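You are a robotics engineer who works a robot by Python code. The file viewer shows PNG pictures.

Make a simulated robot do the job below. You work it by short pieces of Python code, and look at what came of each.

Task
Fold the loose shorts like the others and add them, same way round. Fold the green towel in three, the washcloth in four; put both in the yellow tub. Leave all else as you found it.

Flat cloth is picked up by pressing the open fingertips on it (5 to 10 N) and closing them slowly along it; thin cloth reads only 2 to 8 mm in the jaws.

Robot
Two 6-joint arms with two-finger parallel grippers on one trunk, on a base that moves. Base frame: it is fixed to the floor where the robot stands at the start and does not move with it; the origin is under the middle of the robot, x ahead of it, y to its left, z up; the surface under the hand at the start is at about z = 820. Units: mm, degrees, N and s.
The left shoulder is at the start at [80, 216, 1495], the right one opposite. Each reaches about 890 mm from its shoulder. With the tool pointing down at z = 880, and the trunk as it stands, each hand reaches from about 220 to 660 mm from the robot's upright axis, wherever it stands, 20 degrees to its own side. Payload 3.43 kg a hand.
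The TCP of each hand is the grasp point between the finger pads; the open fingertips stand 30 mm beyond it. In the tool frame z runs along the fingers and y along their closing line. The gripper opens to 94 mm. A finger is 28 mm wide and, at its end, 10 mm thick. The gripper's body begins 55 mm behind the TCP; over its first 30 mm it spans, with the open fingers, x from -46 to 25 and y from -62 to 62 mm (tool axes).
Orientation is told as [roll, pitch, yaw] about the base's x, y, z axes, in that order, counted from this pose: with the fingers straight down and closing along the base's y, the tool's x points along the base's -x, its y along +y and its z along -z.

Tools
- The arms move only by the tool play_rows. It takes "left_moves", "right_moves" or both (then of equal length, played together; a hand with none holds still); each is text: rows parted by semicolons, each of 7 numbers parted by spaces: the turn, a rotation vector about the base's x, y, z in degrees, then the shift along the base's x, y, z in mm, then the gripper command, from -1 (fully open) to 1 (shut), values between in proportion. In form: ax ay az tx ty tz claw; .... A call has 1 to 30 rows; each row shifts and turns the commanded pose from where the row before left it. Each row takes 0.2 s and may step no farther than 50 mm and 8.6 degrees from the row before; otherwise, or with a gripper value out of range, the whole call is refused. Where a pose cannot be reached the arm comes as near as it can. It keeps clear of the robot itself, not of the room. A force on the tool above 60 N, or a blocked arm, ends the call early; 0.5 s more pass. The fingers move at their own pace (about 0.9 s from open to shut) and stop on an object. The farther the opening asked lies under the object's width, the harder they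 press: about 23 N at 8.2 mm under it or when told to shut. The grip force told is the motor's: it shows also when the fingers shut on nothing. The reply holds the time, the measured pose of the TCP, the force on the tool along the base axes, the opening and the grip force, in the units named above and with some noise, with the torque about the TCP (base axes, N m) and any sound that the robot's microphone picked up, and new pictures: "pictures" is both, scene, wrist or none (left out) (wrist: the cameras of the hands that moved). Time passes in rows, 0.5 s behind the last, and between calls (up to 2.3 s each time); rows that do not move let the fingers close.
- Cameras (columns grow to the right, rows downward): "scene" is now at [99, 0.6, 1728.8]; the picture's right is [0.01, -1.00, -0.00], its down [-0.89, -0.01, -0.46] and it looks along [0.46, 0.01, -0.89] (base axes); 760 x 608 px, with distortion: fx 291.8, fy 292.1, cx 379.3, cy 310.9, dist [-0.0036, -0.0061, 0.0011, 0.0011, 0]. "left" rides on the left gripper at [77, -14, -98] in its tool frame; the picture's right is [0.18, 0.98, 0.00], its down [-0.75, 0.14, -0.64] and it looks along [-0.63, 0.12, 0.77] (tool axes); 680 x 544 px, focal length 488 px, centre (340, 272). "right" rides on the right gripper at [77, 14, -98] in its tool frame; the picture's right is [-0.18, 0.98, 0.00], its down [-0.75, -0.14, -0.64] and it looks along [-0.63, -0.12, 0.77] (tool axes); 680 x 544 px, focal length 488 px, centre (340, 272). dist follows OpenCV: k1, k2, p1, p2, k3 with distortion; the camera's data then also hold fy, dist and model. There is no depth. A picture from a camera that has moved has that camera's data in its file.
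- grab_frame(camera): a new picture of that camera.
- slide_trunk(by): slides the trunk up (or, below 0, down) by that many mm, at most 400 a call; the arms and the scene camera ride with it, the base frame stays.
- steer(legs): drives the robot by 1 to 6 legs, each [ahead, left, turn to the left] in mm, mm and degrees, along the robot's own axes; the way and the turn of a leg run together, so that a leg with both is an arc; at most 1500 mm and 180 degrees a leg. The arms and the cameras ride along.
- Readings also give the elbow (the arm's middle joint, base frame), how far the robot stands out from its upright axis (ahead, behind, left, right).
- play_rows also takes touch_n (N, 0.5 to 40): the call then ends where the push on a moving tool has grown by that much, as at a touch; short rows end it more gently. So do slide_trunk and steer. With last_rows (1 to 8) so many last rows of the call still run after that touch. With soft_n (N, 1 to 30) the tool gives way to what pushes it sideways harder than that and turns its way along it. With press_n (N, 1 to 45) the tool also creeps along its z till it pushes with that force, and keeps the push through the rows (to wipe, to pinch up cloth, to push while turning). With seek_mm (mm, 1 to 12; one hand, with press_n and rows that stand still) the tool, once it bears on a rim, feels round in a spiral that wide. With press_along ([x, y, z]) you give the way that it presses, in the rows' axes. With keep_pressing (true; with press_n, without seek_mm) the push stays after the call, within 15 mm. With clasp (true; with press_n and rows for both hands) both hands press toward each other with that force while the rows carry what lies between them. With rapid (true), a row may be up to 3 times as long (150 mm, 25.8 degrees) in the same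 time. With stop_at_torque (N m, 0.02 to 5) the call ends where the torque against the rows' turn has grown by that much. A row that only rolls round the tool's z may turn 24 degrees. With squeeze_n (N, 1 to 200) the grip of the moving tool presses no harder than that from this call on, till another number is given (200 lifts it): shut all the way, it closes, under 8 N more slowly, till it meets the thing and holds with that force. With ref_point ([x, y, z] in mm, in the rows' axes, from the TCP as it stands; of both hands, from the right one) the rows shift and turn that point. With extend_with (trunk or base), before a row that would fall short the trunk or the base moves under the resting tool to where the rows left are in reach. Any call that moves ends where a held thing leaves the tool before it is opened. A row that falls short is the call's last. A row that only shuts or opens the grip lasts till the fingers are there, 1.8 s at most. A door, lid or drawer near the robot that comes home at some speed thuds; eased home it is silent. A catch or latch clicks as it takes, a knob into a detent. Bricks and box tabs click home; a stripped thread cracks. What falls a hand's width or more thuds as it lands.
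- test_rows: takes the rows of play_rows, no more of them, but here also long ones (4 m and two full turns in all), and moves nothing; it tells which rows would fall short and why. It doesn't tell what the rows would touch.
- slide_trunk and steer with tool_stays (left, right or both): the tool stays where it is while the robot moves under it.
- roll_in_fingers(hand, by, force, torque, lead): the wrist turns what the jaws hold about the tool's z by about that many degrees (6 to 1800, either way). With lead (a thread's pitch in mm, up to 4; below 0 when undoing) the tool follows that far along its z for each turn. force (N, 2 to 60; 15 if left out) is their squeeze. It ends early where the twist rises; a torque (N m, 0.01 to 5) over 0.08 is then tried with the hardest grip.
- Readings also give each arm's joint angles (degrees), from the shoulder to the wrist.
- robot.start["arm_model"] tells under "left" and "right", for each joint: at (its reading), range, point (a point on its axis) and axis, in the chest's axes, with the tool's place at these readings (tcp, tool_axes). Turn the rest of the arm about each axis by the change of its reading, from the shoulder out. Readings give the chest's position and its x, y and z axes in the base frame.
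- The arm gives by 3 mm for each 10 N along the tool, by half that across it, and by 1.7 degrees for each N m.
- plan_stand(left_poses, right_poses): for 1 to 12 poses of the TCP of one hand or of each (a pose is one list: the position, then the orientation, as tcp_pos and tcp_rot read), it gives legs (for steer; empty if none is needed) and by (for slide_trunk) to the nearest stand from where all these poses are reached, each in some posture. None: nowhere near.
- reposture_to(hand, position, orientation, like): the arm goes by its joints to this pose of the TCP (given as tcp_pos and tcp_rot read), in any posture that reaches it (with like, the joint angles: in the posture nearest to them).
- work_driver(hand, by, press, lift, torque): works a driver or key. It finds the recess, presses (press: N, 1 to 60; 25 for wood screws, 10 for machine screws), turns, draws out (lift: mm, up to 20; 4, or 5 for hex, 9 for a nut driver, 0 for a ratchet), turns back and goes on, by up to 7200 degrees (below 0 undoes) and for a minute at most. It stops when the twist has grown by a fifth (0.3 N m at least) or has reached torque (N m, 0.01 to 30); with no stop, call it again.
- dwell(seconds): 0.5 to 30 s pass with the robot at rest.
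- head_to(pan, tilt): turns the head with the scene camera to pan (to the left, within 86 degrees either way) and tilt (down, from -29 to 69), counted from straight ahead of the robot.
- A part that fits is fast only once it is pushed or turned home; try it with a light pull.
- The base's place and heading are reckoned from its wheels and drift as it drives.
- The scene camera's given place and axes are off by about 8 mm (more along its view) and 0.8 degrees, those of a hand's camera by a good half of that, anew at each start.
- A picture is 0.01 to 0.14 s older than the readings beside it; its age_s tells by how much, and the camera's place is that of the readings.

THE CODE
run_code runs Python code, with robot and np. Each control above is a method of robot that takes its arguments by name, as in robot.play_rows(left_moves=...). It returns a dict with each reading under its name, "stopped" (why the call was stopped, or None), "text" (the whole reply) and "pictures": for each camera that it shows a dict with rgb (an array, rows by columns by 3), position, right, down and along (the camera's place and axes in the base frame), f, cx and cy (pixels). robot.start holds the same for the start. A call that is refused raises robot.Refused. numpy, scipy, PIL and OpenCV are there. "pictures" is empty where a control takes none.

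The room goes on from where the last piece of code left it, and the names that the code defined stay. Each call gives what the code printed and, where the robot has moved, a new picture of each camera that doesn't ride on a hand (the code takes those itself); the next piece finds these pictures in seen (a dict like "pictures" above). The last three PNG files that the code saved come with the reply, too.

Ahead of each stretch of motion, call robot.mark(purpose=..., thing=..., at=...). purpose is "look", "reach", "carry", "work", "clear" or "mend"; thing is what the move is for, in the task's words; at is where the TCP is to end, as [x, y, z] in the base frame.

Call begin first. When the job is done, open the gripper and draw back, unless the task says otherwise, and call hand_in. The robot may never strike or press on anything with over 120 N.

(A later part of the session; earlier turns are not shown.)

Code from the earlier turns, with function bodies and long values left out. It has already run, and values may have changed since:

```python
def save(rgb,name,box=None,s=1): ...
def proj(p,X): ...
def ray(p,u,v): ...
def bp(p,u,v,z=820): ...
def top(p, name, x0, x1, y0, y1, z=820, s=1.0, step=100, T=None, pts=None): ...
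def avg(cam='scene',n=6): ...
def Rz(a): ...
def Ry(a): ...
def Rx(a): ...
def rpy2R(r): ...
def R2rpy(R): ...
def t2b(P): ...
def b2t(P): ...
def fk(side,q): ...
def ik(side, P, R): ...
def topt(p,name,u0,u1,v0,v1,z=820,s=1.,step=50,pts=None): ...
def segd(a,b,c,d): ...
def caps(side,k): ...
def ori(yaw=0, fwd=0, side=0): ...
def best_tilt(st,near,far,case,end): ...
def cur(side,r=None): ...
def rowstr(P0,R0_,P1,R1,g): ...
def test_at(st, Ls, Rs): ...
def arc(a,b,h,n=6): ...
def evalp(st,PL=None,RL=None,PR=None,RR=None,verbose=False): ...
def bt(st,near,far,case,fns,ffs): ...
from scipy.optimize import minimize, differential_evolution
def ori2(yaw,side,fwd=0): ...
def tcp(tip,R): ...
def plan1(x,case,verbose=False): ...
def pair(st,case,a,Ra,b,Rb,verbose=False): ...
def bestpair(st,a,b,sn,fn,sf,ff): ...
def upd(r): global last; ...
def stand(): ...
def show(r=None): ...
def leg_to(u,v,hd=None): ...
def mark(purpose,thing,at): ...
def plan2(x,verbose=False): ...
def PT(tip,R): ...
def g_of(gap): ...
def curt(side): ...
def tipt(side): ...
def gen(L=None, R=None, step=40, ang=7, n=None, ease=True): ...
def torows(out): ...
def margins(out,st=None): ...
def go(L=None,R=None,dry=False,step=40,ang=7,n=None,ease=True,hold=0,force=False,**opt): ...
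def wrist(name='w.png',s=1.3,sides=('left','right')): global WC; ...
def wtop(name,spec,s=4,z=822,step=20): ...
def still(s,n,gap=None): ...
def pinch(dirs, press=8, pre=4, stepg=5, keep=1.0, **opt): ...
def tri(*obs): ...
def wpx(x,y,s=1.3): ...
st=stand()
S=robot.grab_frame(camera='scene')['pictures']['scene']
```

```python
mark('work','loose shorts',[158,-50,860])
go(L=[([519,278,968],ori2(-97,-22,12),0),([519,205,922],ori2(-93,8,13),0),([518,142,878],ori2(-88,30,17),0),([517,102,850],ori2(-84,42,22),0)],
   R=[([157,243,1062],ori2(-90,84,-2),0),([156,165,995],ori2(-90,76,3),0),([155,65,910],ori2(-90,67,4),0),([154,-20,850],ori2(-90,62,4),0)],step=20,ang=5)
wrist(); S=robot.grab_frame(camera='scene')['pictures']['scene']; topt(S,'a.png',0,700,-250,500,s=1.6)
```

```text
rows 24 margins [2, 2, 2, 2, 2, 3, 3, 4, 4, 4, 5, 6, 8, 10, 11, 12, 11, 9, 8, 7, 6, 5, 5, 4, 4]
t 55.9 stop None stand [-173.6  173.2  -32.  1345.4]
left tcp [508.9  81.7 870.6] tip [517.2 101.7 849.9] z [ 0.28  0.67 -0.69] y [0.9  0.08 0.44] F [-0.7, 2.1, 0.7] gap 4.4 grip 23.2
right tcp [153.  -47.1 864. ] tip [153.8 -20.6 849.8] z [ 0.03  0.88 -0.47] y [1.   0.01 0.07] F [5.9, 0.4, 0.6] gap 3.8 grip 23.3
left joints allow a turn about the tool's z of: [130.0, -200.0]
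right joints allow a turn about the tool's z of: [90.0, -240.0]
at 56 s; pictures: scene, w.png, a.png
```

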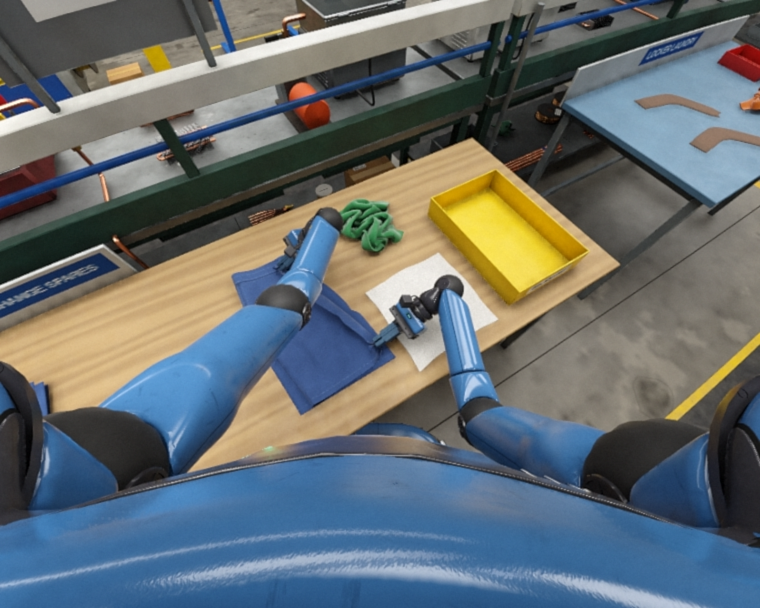

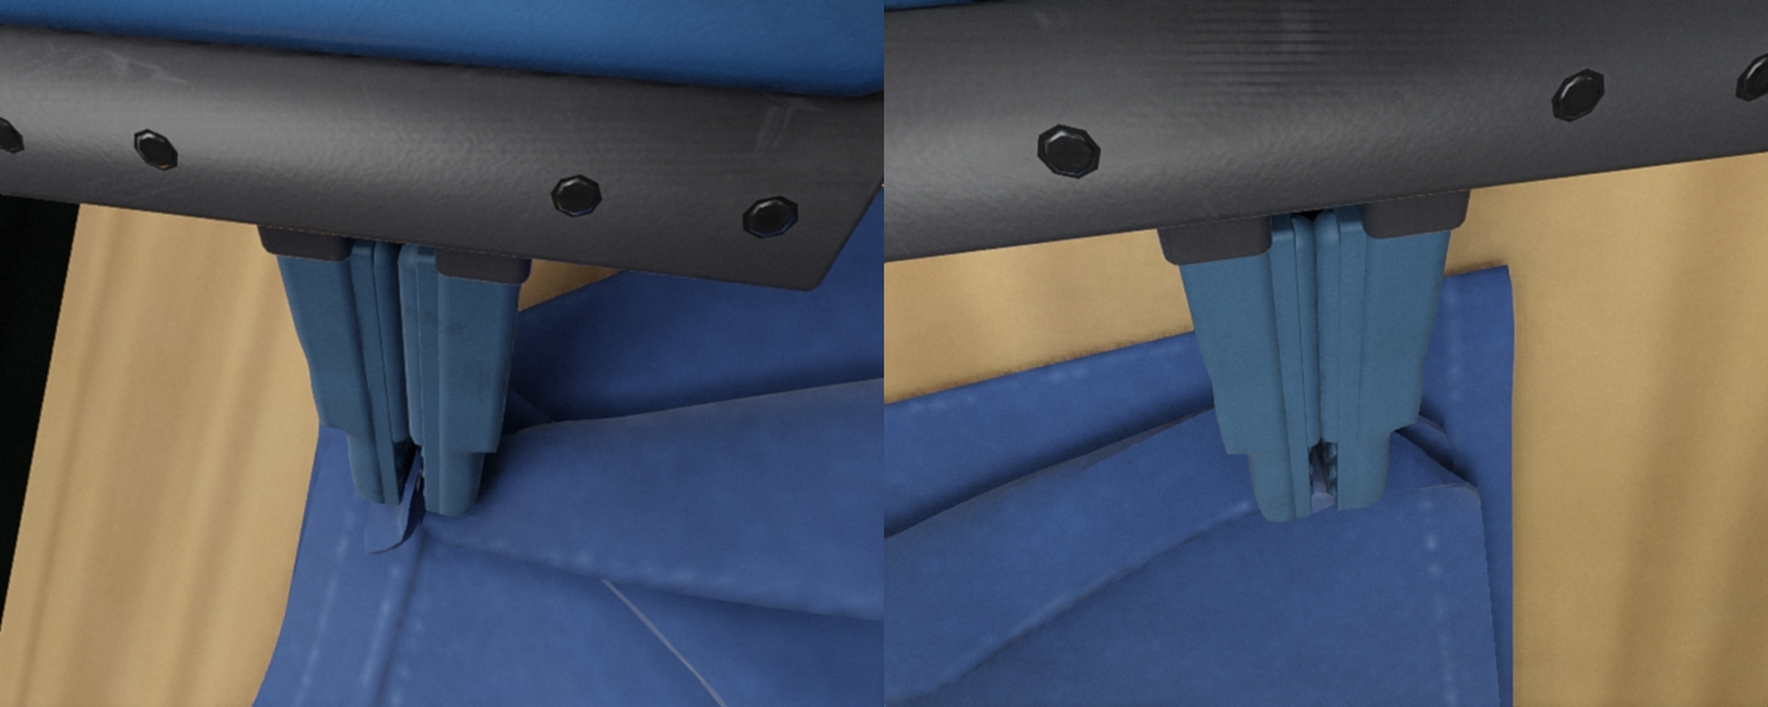

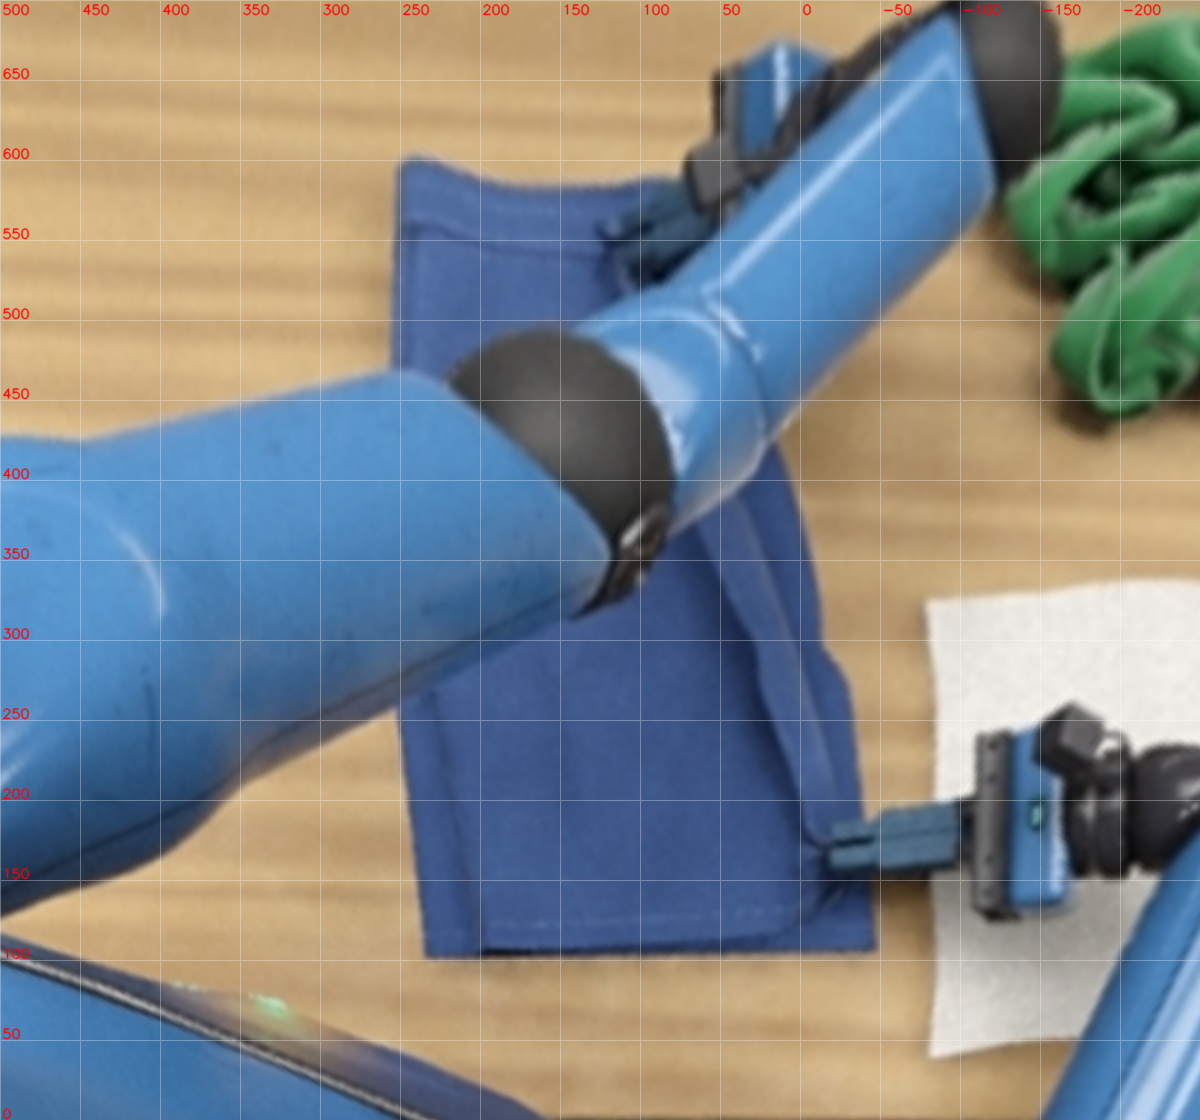

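```python
mark('mend','loose shorts',[154,-15,862])
go(L=[([519,150,915],ori2(-90,22,17),0),([519,205,968],ori2(-94,-2,14),0),([519,262,1003],ori2(-98,-26,15),0),([519,312,987],ori2(-98,-35,15),0),
      ([519,285,962],ori2(-97,-22,12),0),([519,222,912],ori2(-93,8,13),0),([518,168,872],ori2(-88,32,17),0),([517,136,849],ori2(-84,47,22),0)],
   R=[([156,50,935],ori2(-90,68,4),0),([158,130,1012],ori2(-90,74,4),0),([160,207,1085],ori2(-90,82,0),0),([163,262,1098],ori2(-90,86,-5),0),
      ([157,250,1060],ori2(-90,84,-2),0),([156,183,988],ori2(-90,77,3),0),([155,90,905],ori2(-90,68,4),0),([154,12,850],ori2(-90,63,4),0)],step=26,ang=6)
wrist(); S=robot.grab_frame(camera='scene')['pictures']['scene']; topt(S,'a.png',0,700,-250,500,s=1.6)
```

```text
rows 35 margins [4, 3, 3, 4, 4, 5, 6, 7, 7, 5, 3, 2, 1, 1, 1, 1, 1, 2, 2, 3, 2, 2, 2, 3, 4, 5, 7, 10, 13, 14, 12, 11, 10, 9, 8, 7]
t 64.6 stop None stand [-173.6  173.2  -32.  1345.4]
left tcp [509.3 113.9 867.9] tip [517.1 135.8 848.9] z [ 0.26  0.73 -0.63] y [0.89 0.07 0.44] F [0.1, 0.1, -0.4] gap 4.4 grip 22.9
right tcp [153.4 -14.8 864. ] tip [154.4  12.  850.4] z [ 0.03  0.89 -0.45] y [ 1.   -0.    0.07] F [6.6, 0.2, -0.7] gap 3.8 grip 22.8
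left joints allow a turn about the tool's z of: [130.0, -200.0]
right joints allow a turn about the tool's z of: [90.0, -250.0]
at 65 s; pictures: scene, w.png, a.png
```

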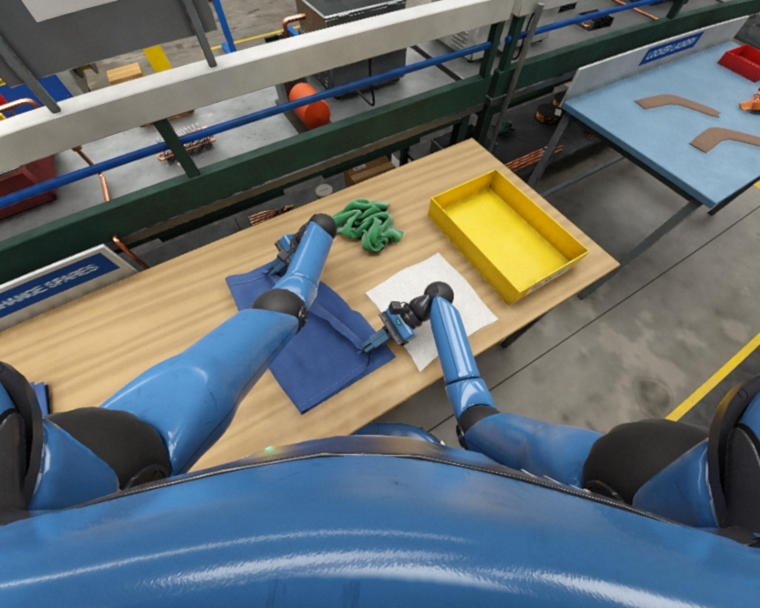

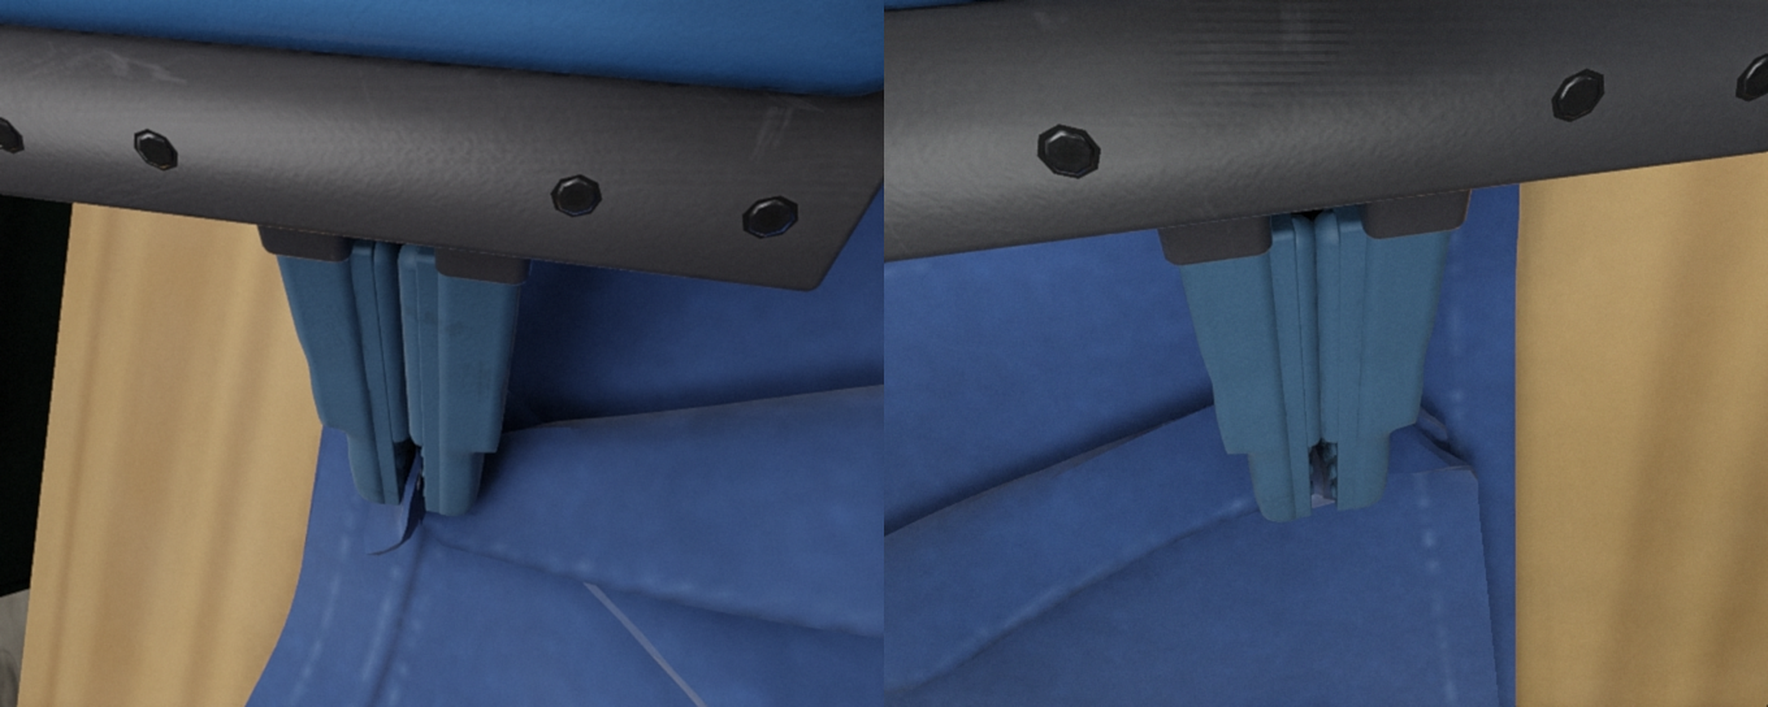

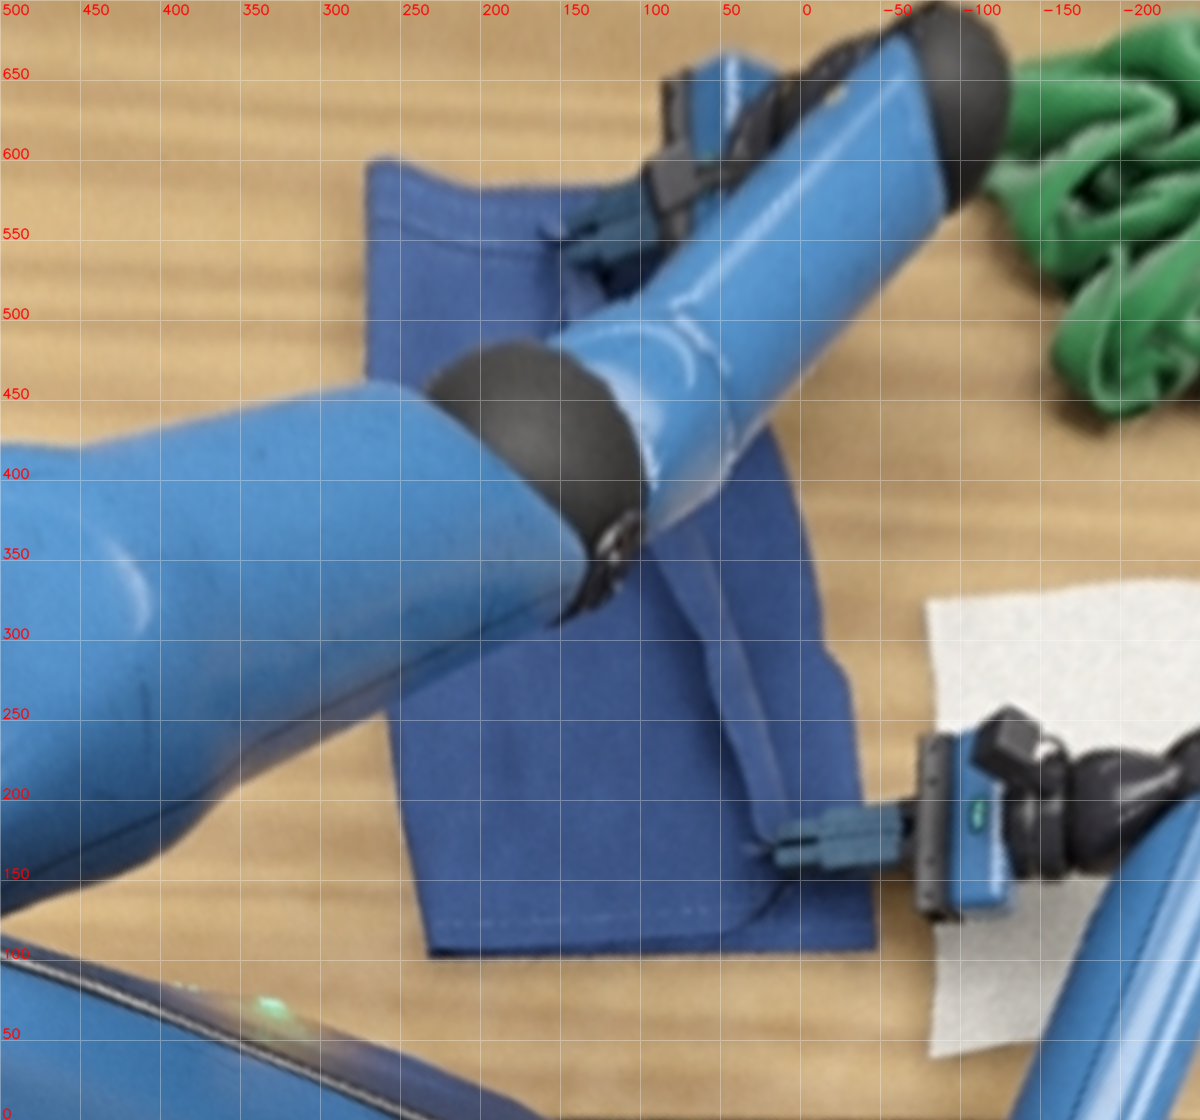

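```python
mark('clear','loose shorts',[505,45,925])
RL=curt('left')[1]; RR=curt('right')[1]
go(L=[([517,134,852],RL,22),([517,122,858],RL,45),([510,75,905],ori2(-86,40,20),55)],
   R=[([154,10,850],RR,22),([154,-2,854],RR,45),([154,-60,895],ori2(-90,55,3),55)],step=10,ang=3,ease=False,n=12)
wrist(); S=robot.grab_frame(camera='scene')['pictures']['scene']; topt(S,'a.png',0,700,-250,500,s=1.6)
```

```text
rows 12 margins [7, 7, 6, 5, 4, 3, 2, 1, 0, -1, -2, -3, -4]
right hand would fall short: row 10, 11, 12 (row 10: joint 5 at its end (1 is at the shoulder); short by 10.0 mm and 1.0 degrees; the last pose is in reach with the trunk moved by 50.0 mm; with extend_with the robot looks for a place from which the rows are in reach)
at 65 s; pictures: scene, w.png, a.png
```

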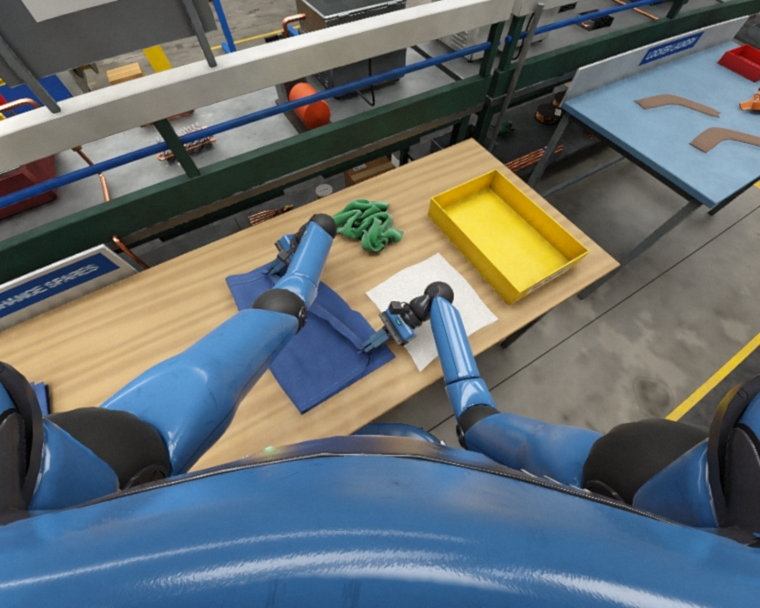

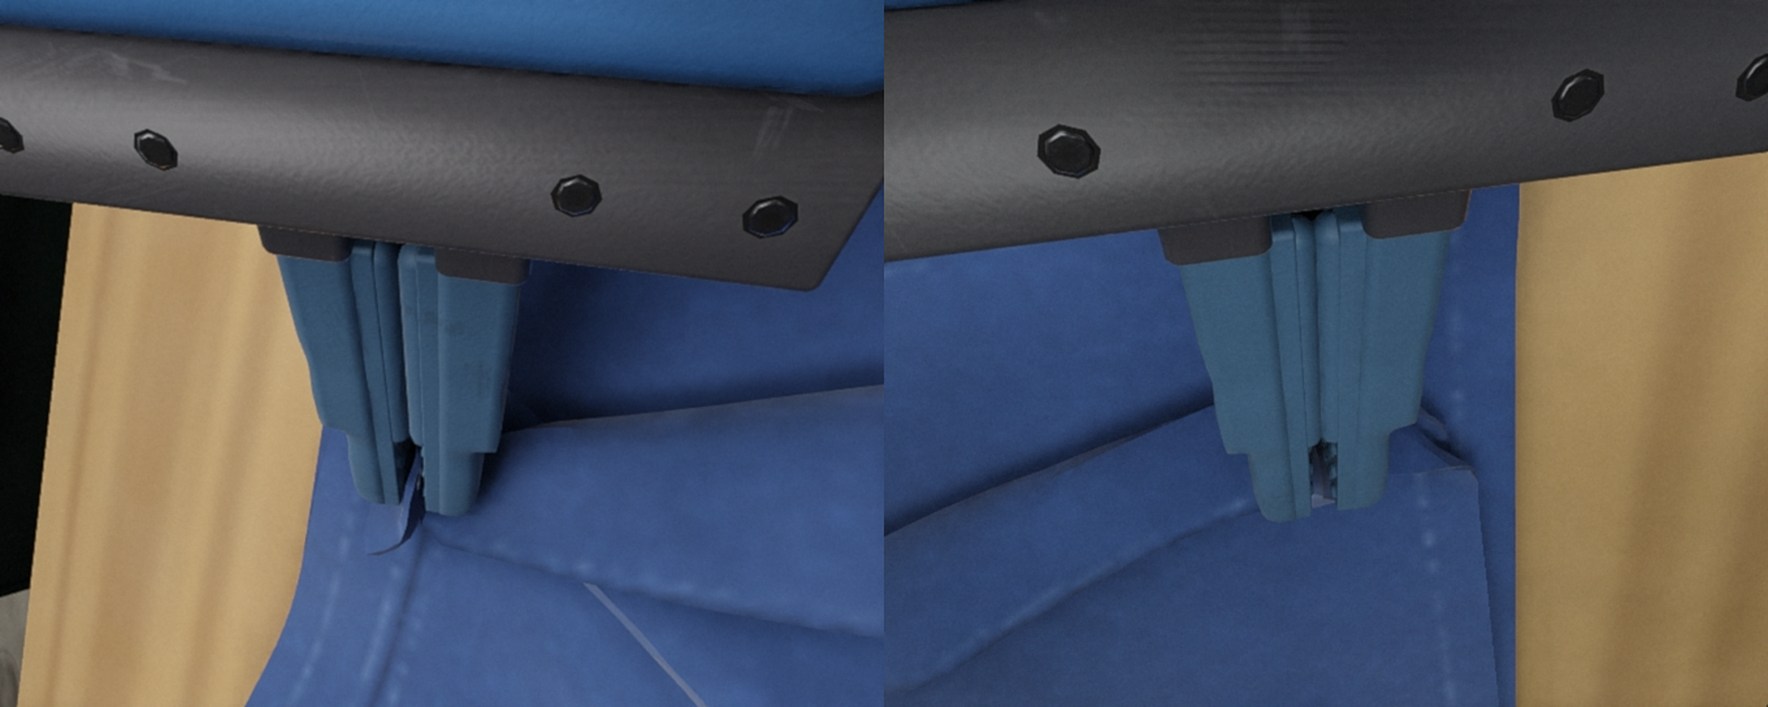

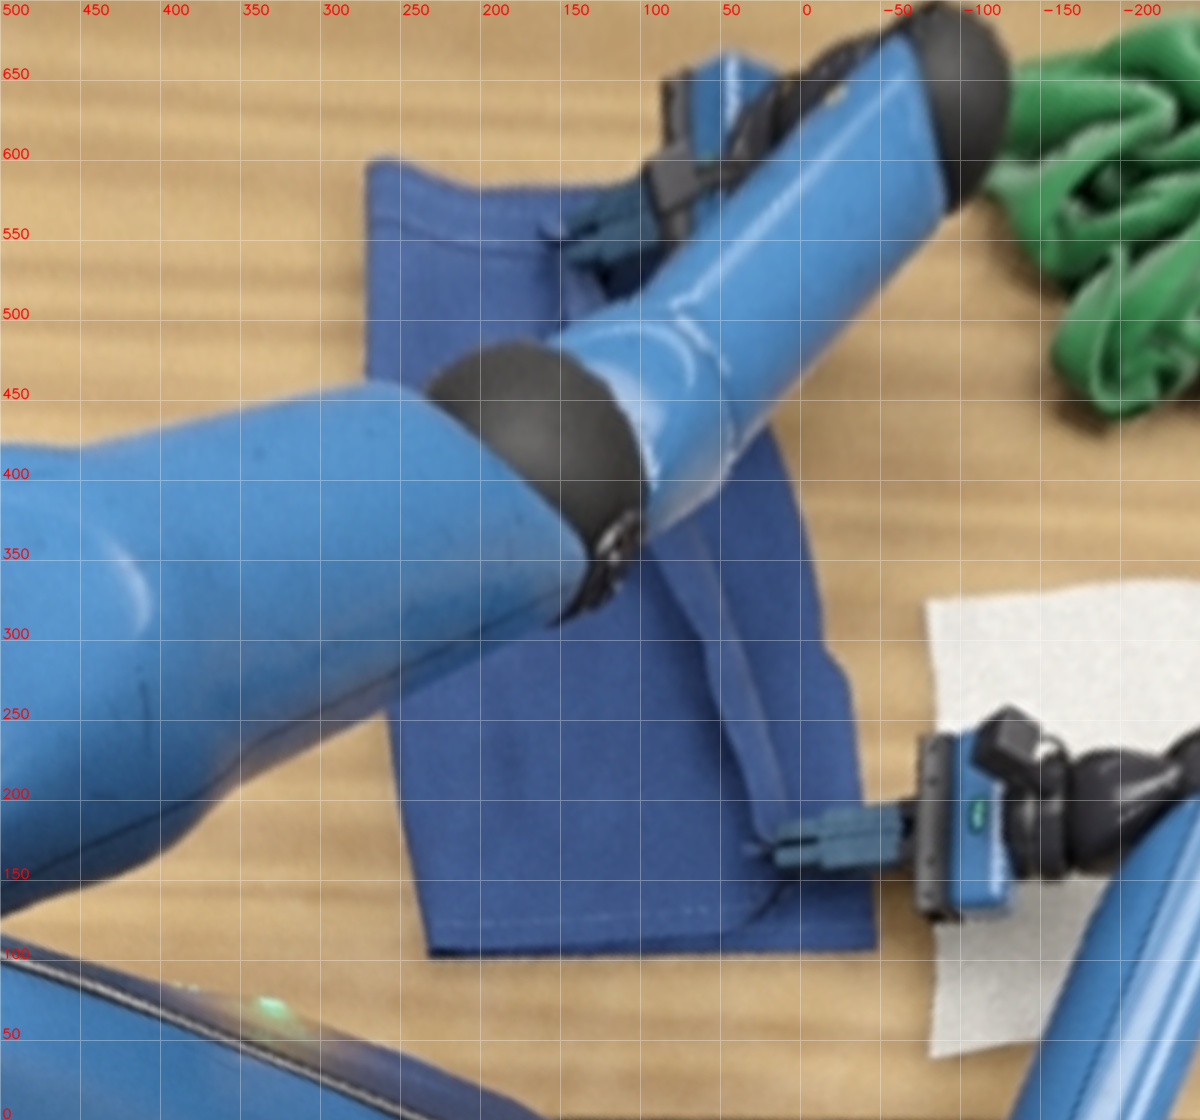

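```python
r=go(L=[([517,134,852],RL,22),([517,122,858],RL,45),([510,80,905],ori2(-86,38,20),55)],
   R=[([154,10,850],RR,22),([154,-2,854],RR,45),([165,-45,900],ori2(-90,50,16),55)],step=10,ang=3,ease=False,n=12)
def look(u0=0,u1=700,v0=-250,v1=500,s=1.6,w=True,z=822):
    global S
    if w: wrist()
    S=avg('scene',2); topt(S,'a.png',u0,u1,v0,v1,s=s,z=z)
if r: look()
```

```text
rows 12 margins [7, 7, 6, 5, 5, 5, 5, 5, 5, 4, 4, 4, 4]
t 67.7 stop None stand [-173.7  173.2  -32.  1345.4]
left tcp [501.9  62.1 928. ] tip [510.1  80.6 905.8] z [ 0.27  0.61 -0.74] y [0.92 0.06 0.38] F [-0.2, 0.3, -2.3] gap 55.2 grip 0.1
right tcp [159.9 -67.8 918.2] tip [165.1 -44.8 899.6] z [ 0.17  0.76 -0.62] y [0.96 0.   0.28] F [4.7, 1.2, -1.2] gap 53.8 grip 0.0
left joints allow a turn about the tool's z of: [120.0, -210.0]
right joints allow a turn about the tool's z of: [90.0, -240.0]
at 68 s; pictures: scene, w.png, a.png
```

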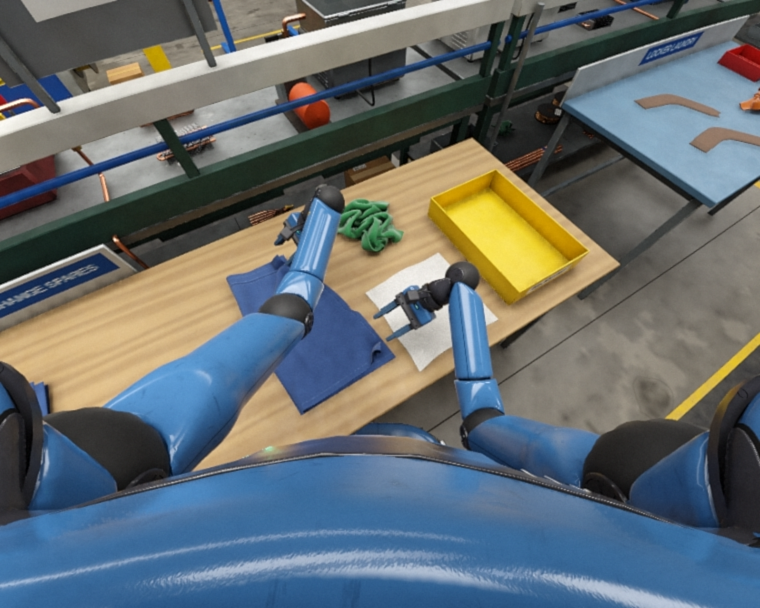

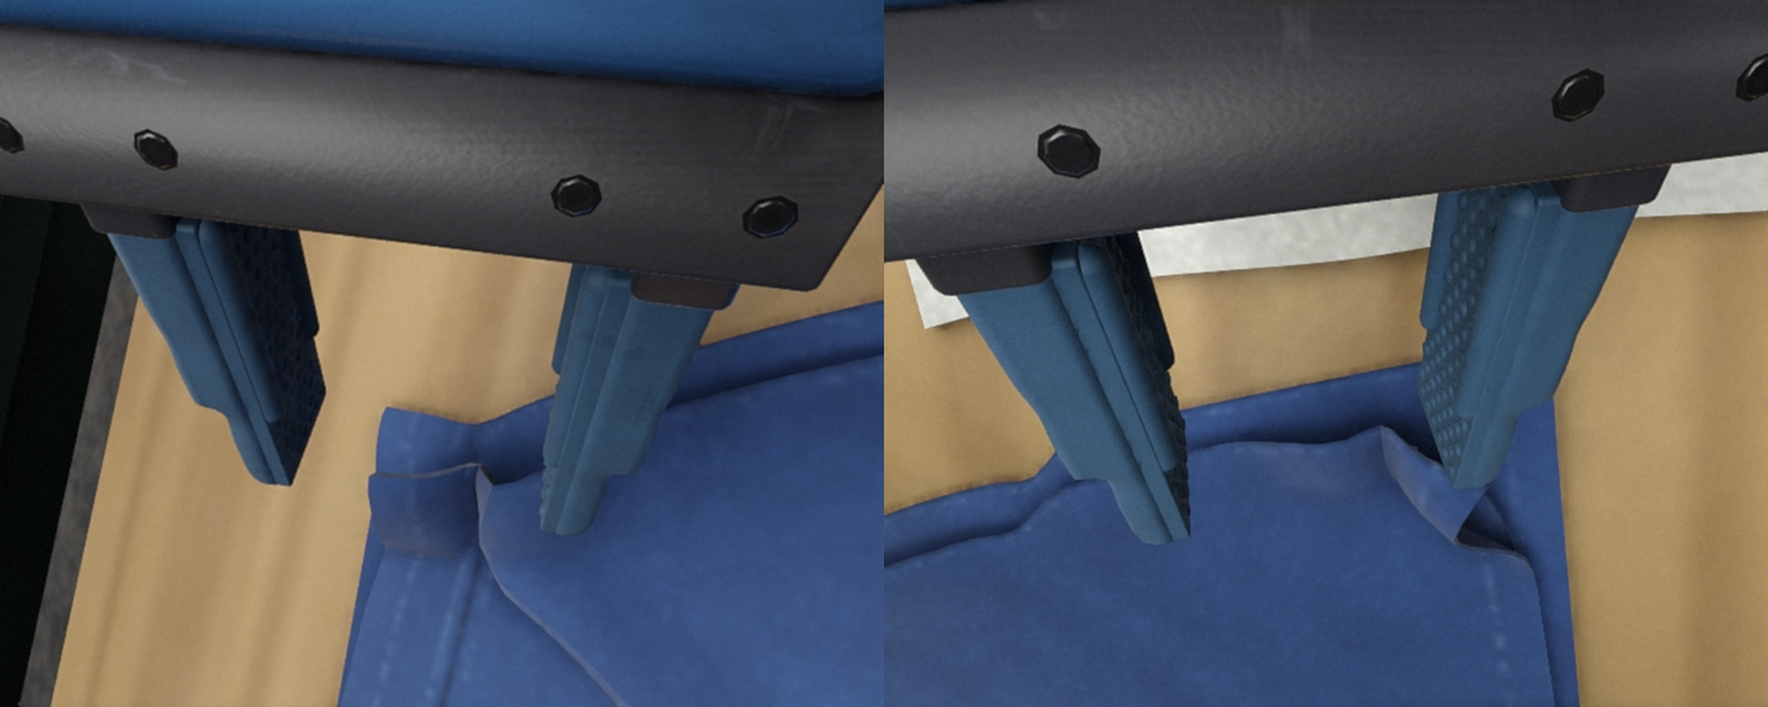

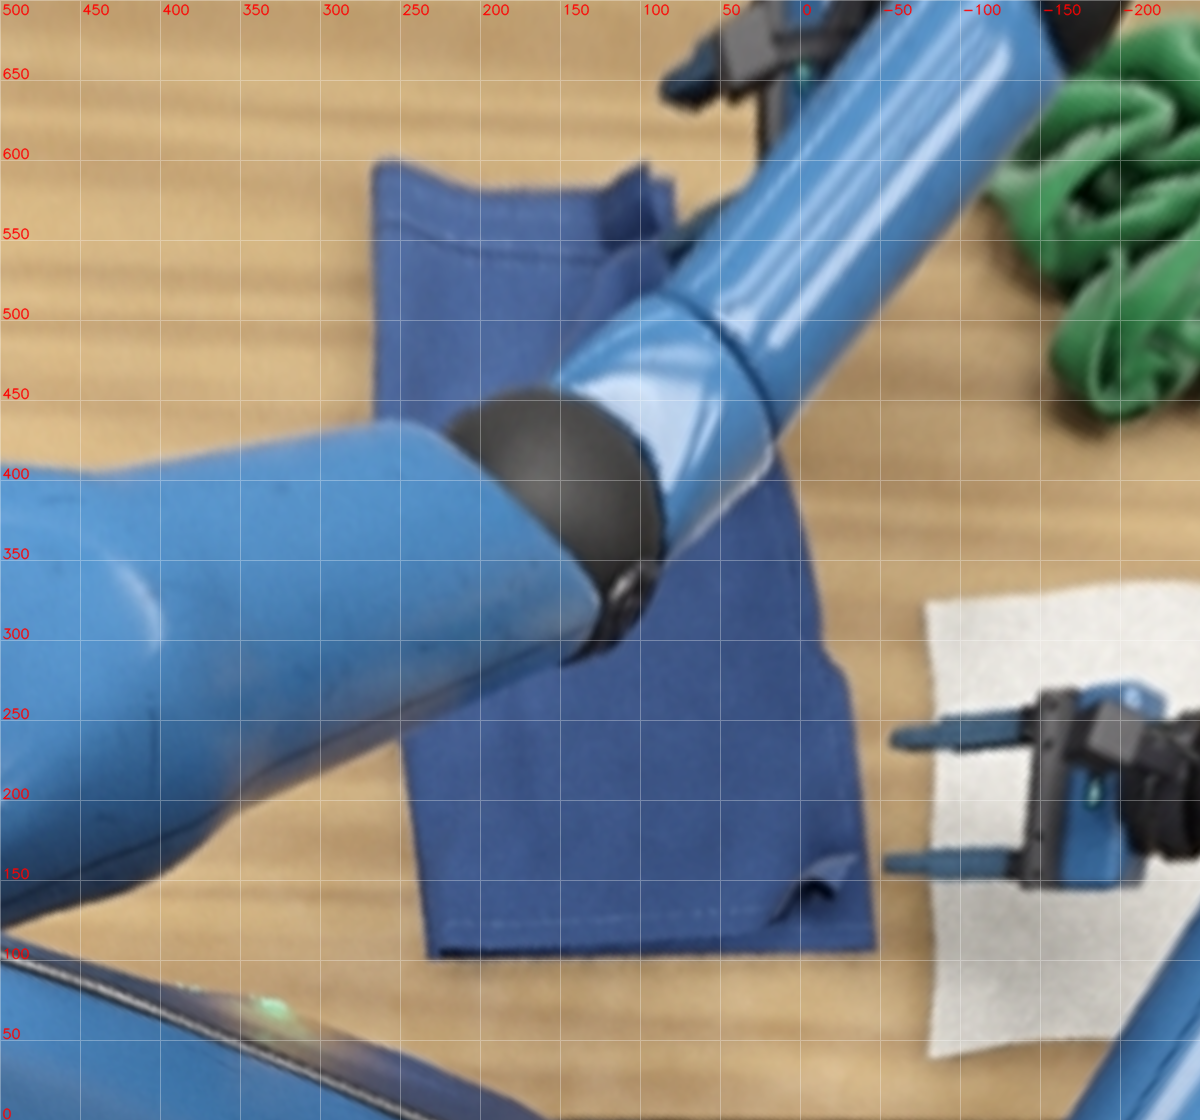

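```python
r=upd(robot.dwell(seconds=1.0)); look()
wtop('b.png',dict(left=(480,150,130),right=(200,60,130)),s=3.2,z=828)
```

```text
at 69 s; pictures: scene, w.png, a.png, b.png
```

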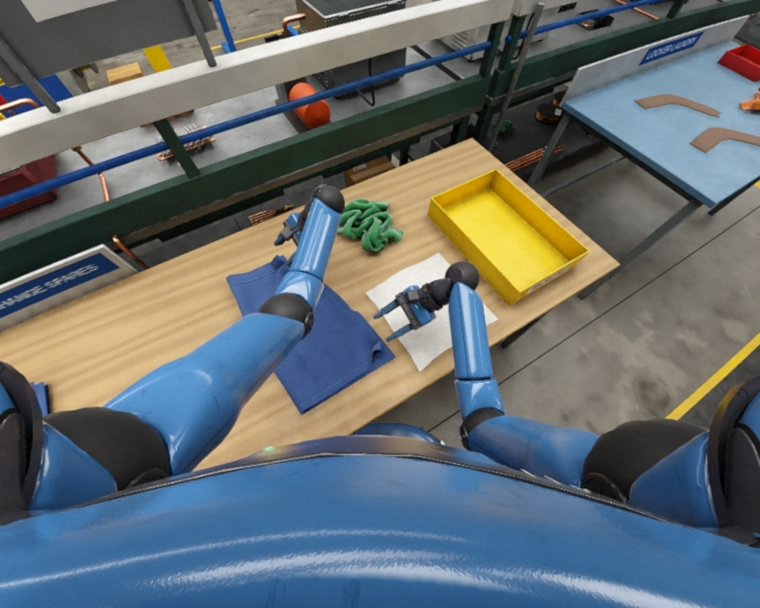

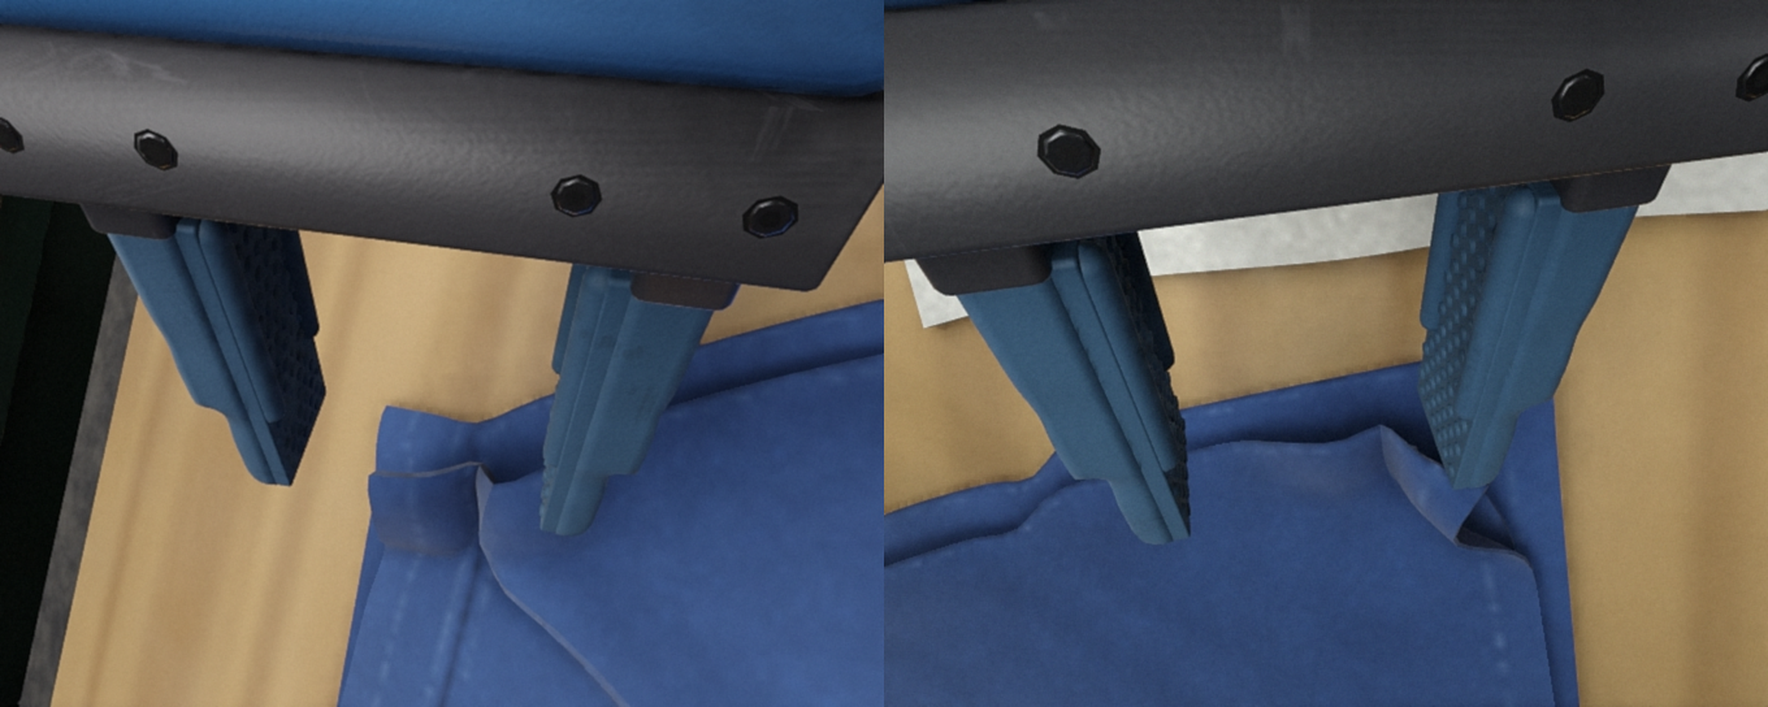

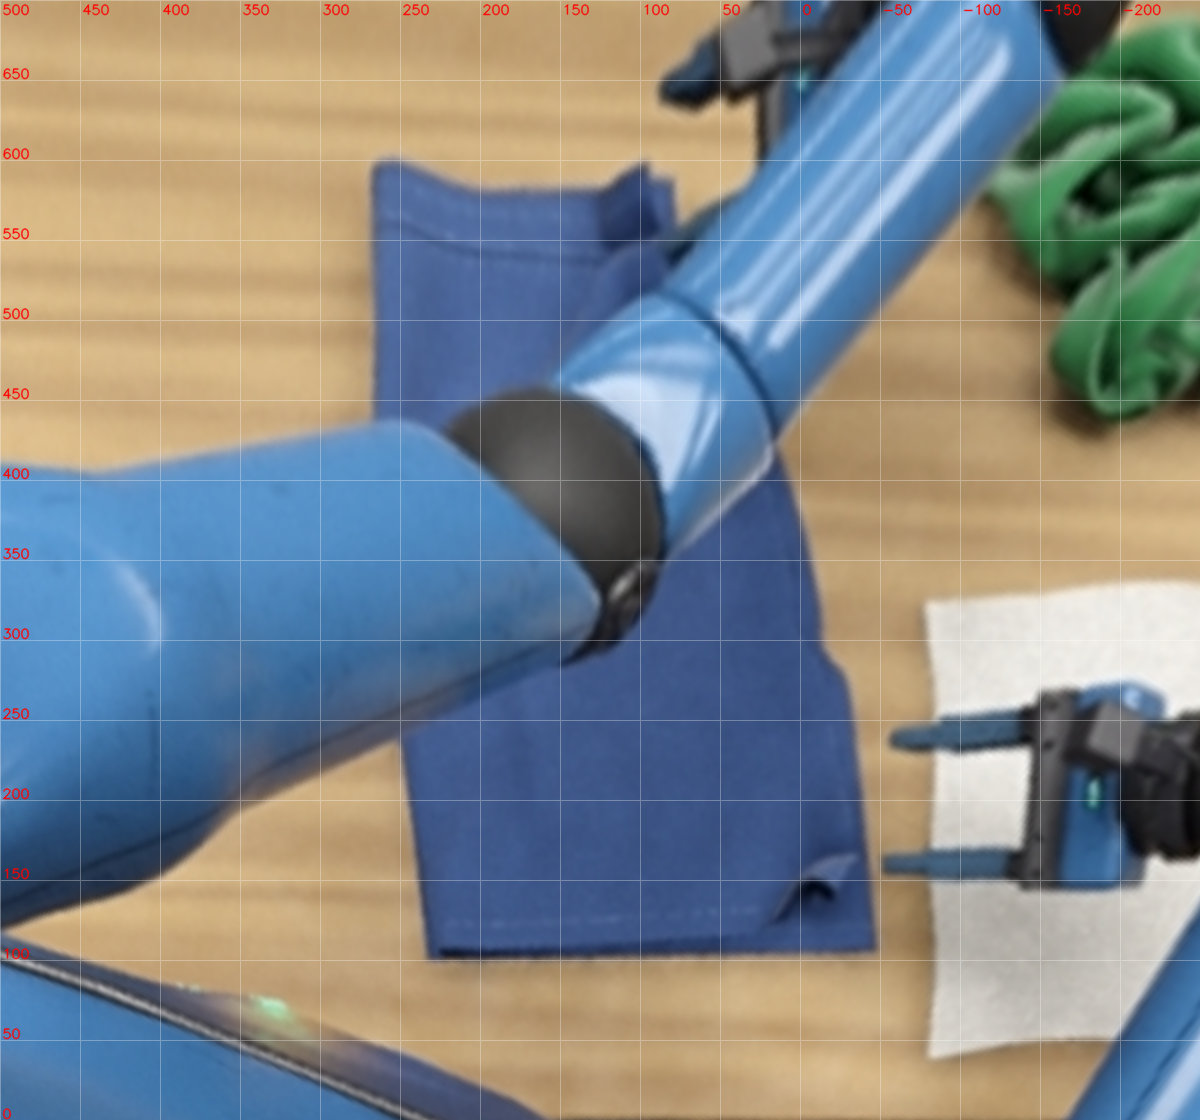

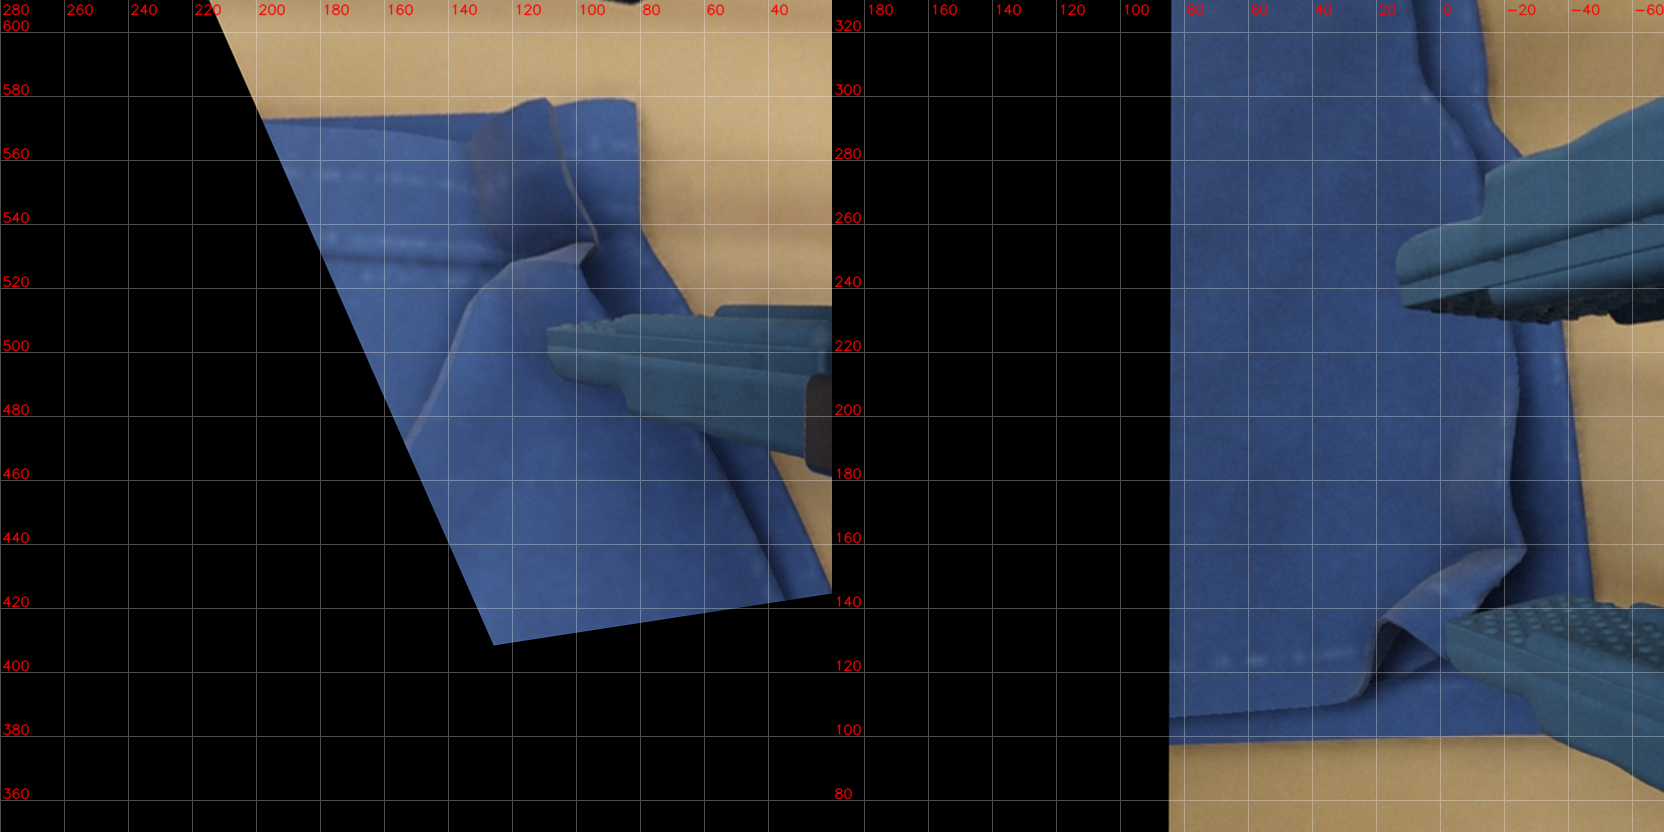

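```python
def lowz(R,gap): return max(abs(R[2,0])*14+abs(R[2,1])*(gap/2+8),0)
Ra=ori2(-88,28,10); Rb=ori2(-100,42,8); za=828+lowz(Ra,10); zb=828+lowz(Rb,10); print(za,zb)
mark('work','loose shorts',[552,55,880])
r=go(L=[([540,150,880],Ra,10),([552,165,za+2],Ra,10),([553,125,za],Ra,10),([554,82,za-1],Ra,10),([535,65,za+30],ori2(-88,28,14),10)],
   R=[([165,25,885],ori2(-98,46,12),10),([158,38,zb+2],Rb,10),([132,8,zb],Rb,10),([108,-22,zb-1],Rb,10),([125,-35,zb+28],ori2(-98,44,18),10)],step=14,ang=5)
if r: look()
```

```text
836.8497744202547 837.7600191780842
rows 21 margins [4, 5, 6, 7, 8, 9, 10, 10, 11, 13, 15, 15, 14, 11, 7, 4, 0, -2, 0, 3, 8, 9]
left hand would fall short: row 17 (row 17: the arm is stretched; short by 5.0 mm and 0.0 degrees; another posture of the arm reaches the last pose; with extend_with the robot looks for a place from which the rows are in reach)
at 69 s; pictures: scene
```

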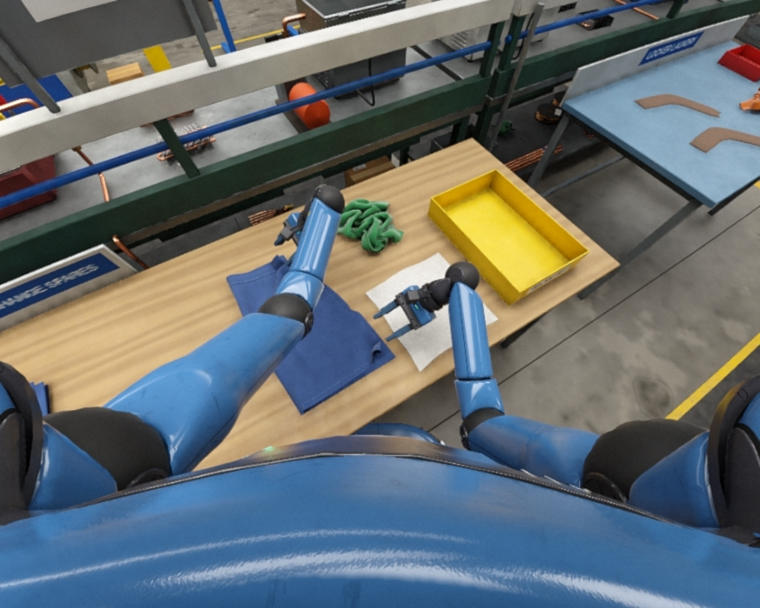

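```python
Ra=ori2(-88,19,10); za=828+lowz(Ra,10)
r=go(L=[([540,150,882],ori2(-88,25,12),10),([552,165,za+2],Ra,10),([553,125,za],Ra,10),([554,82,za-1],Ra,10),([535,65,za+30],ori2(-88,19,14),10)],
   R=[([165,25,885],ori2(-98,46,12),10),([158,38,zb+2],Rb,10),([132,8,zb],Rb,10),([108,-22,zb-1],Rb,10),([125,-35,zb+28],ori2(-98,44,18),10)],step=14,ang=5)
if r: look()
```

```text
rows 22 margins [4, 5, 6, 7, 8, 9, 9, 10, 11, 12, 14, 15, 15, 13, 11, 10, 9, 7, 7, 8, 8, 8, 9]
t 73.5 stop None stand [-173.7  173.2  -32.  1345.4]
left tcp [527.9  55.2 891.6] tip [534.8  65.  864.1] z [ 0.23  0.33 -0.92] y [0.97 0.03 0.25] F [0.0, -0.1, -0.5] gap 9.9 grip 0.0
right tcp [118.1 -55.9 886.6] tip [124.8 -35.1 866.1] z [ 0.22  0.69 -0.68] y [ 0.97 -0.1   0.21] F [3.5, 0.7, -1.1] gap 9.4 grip 0.2
left joints allow a turn about the tool's z of: [110.0, -220.0]
right joints allow a turn about the tool's z of: [90.0, -250.0]
at 73 s; pictures: scene, w.png, a.png
```

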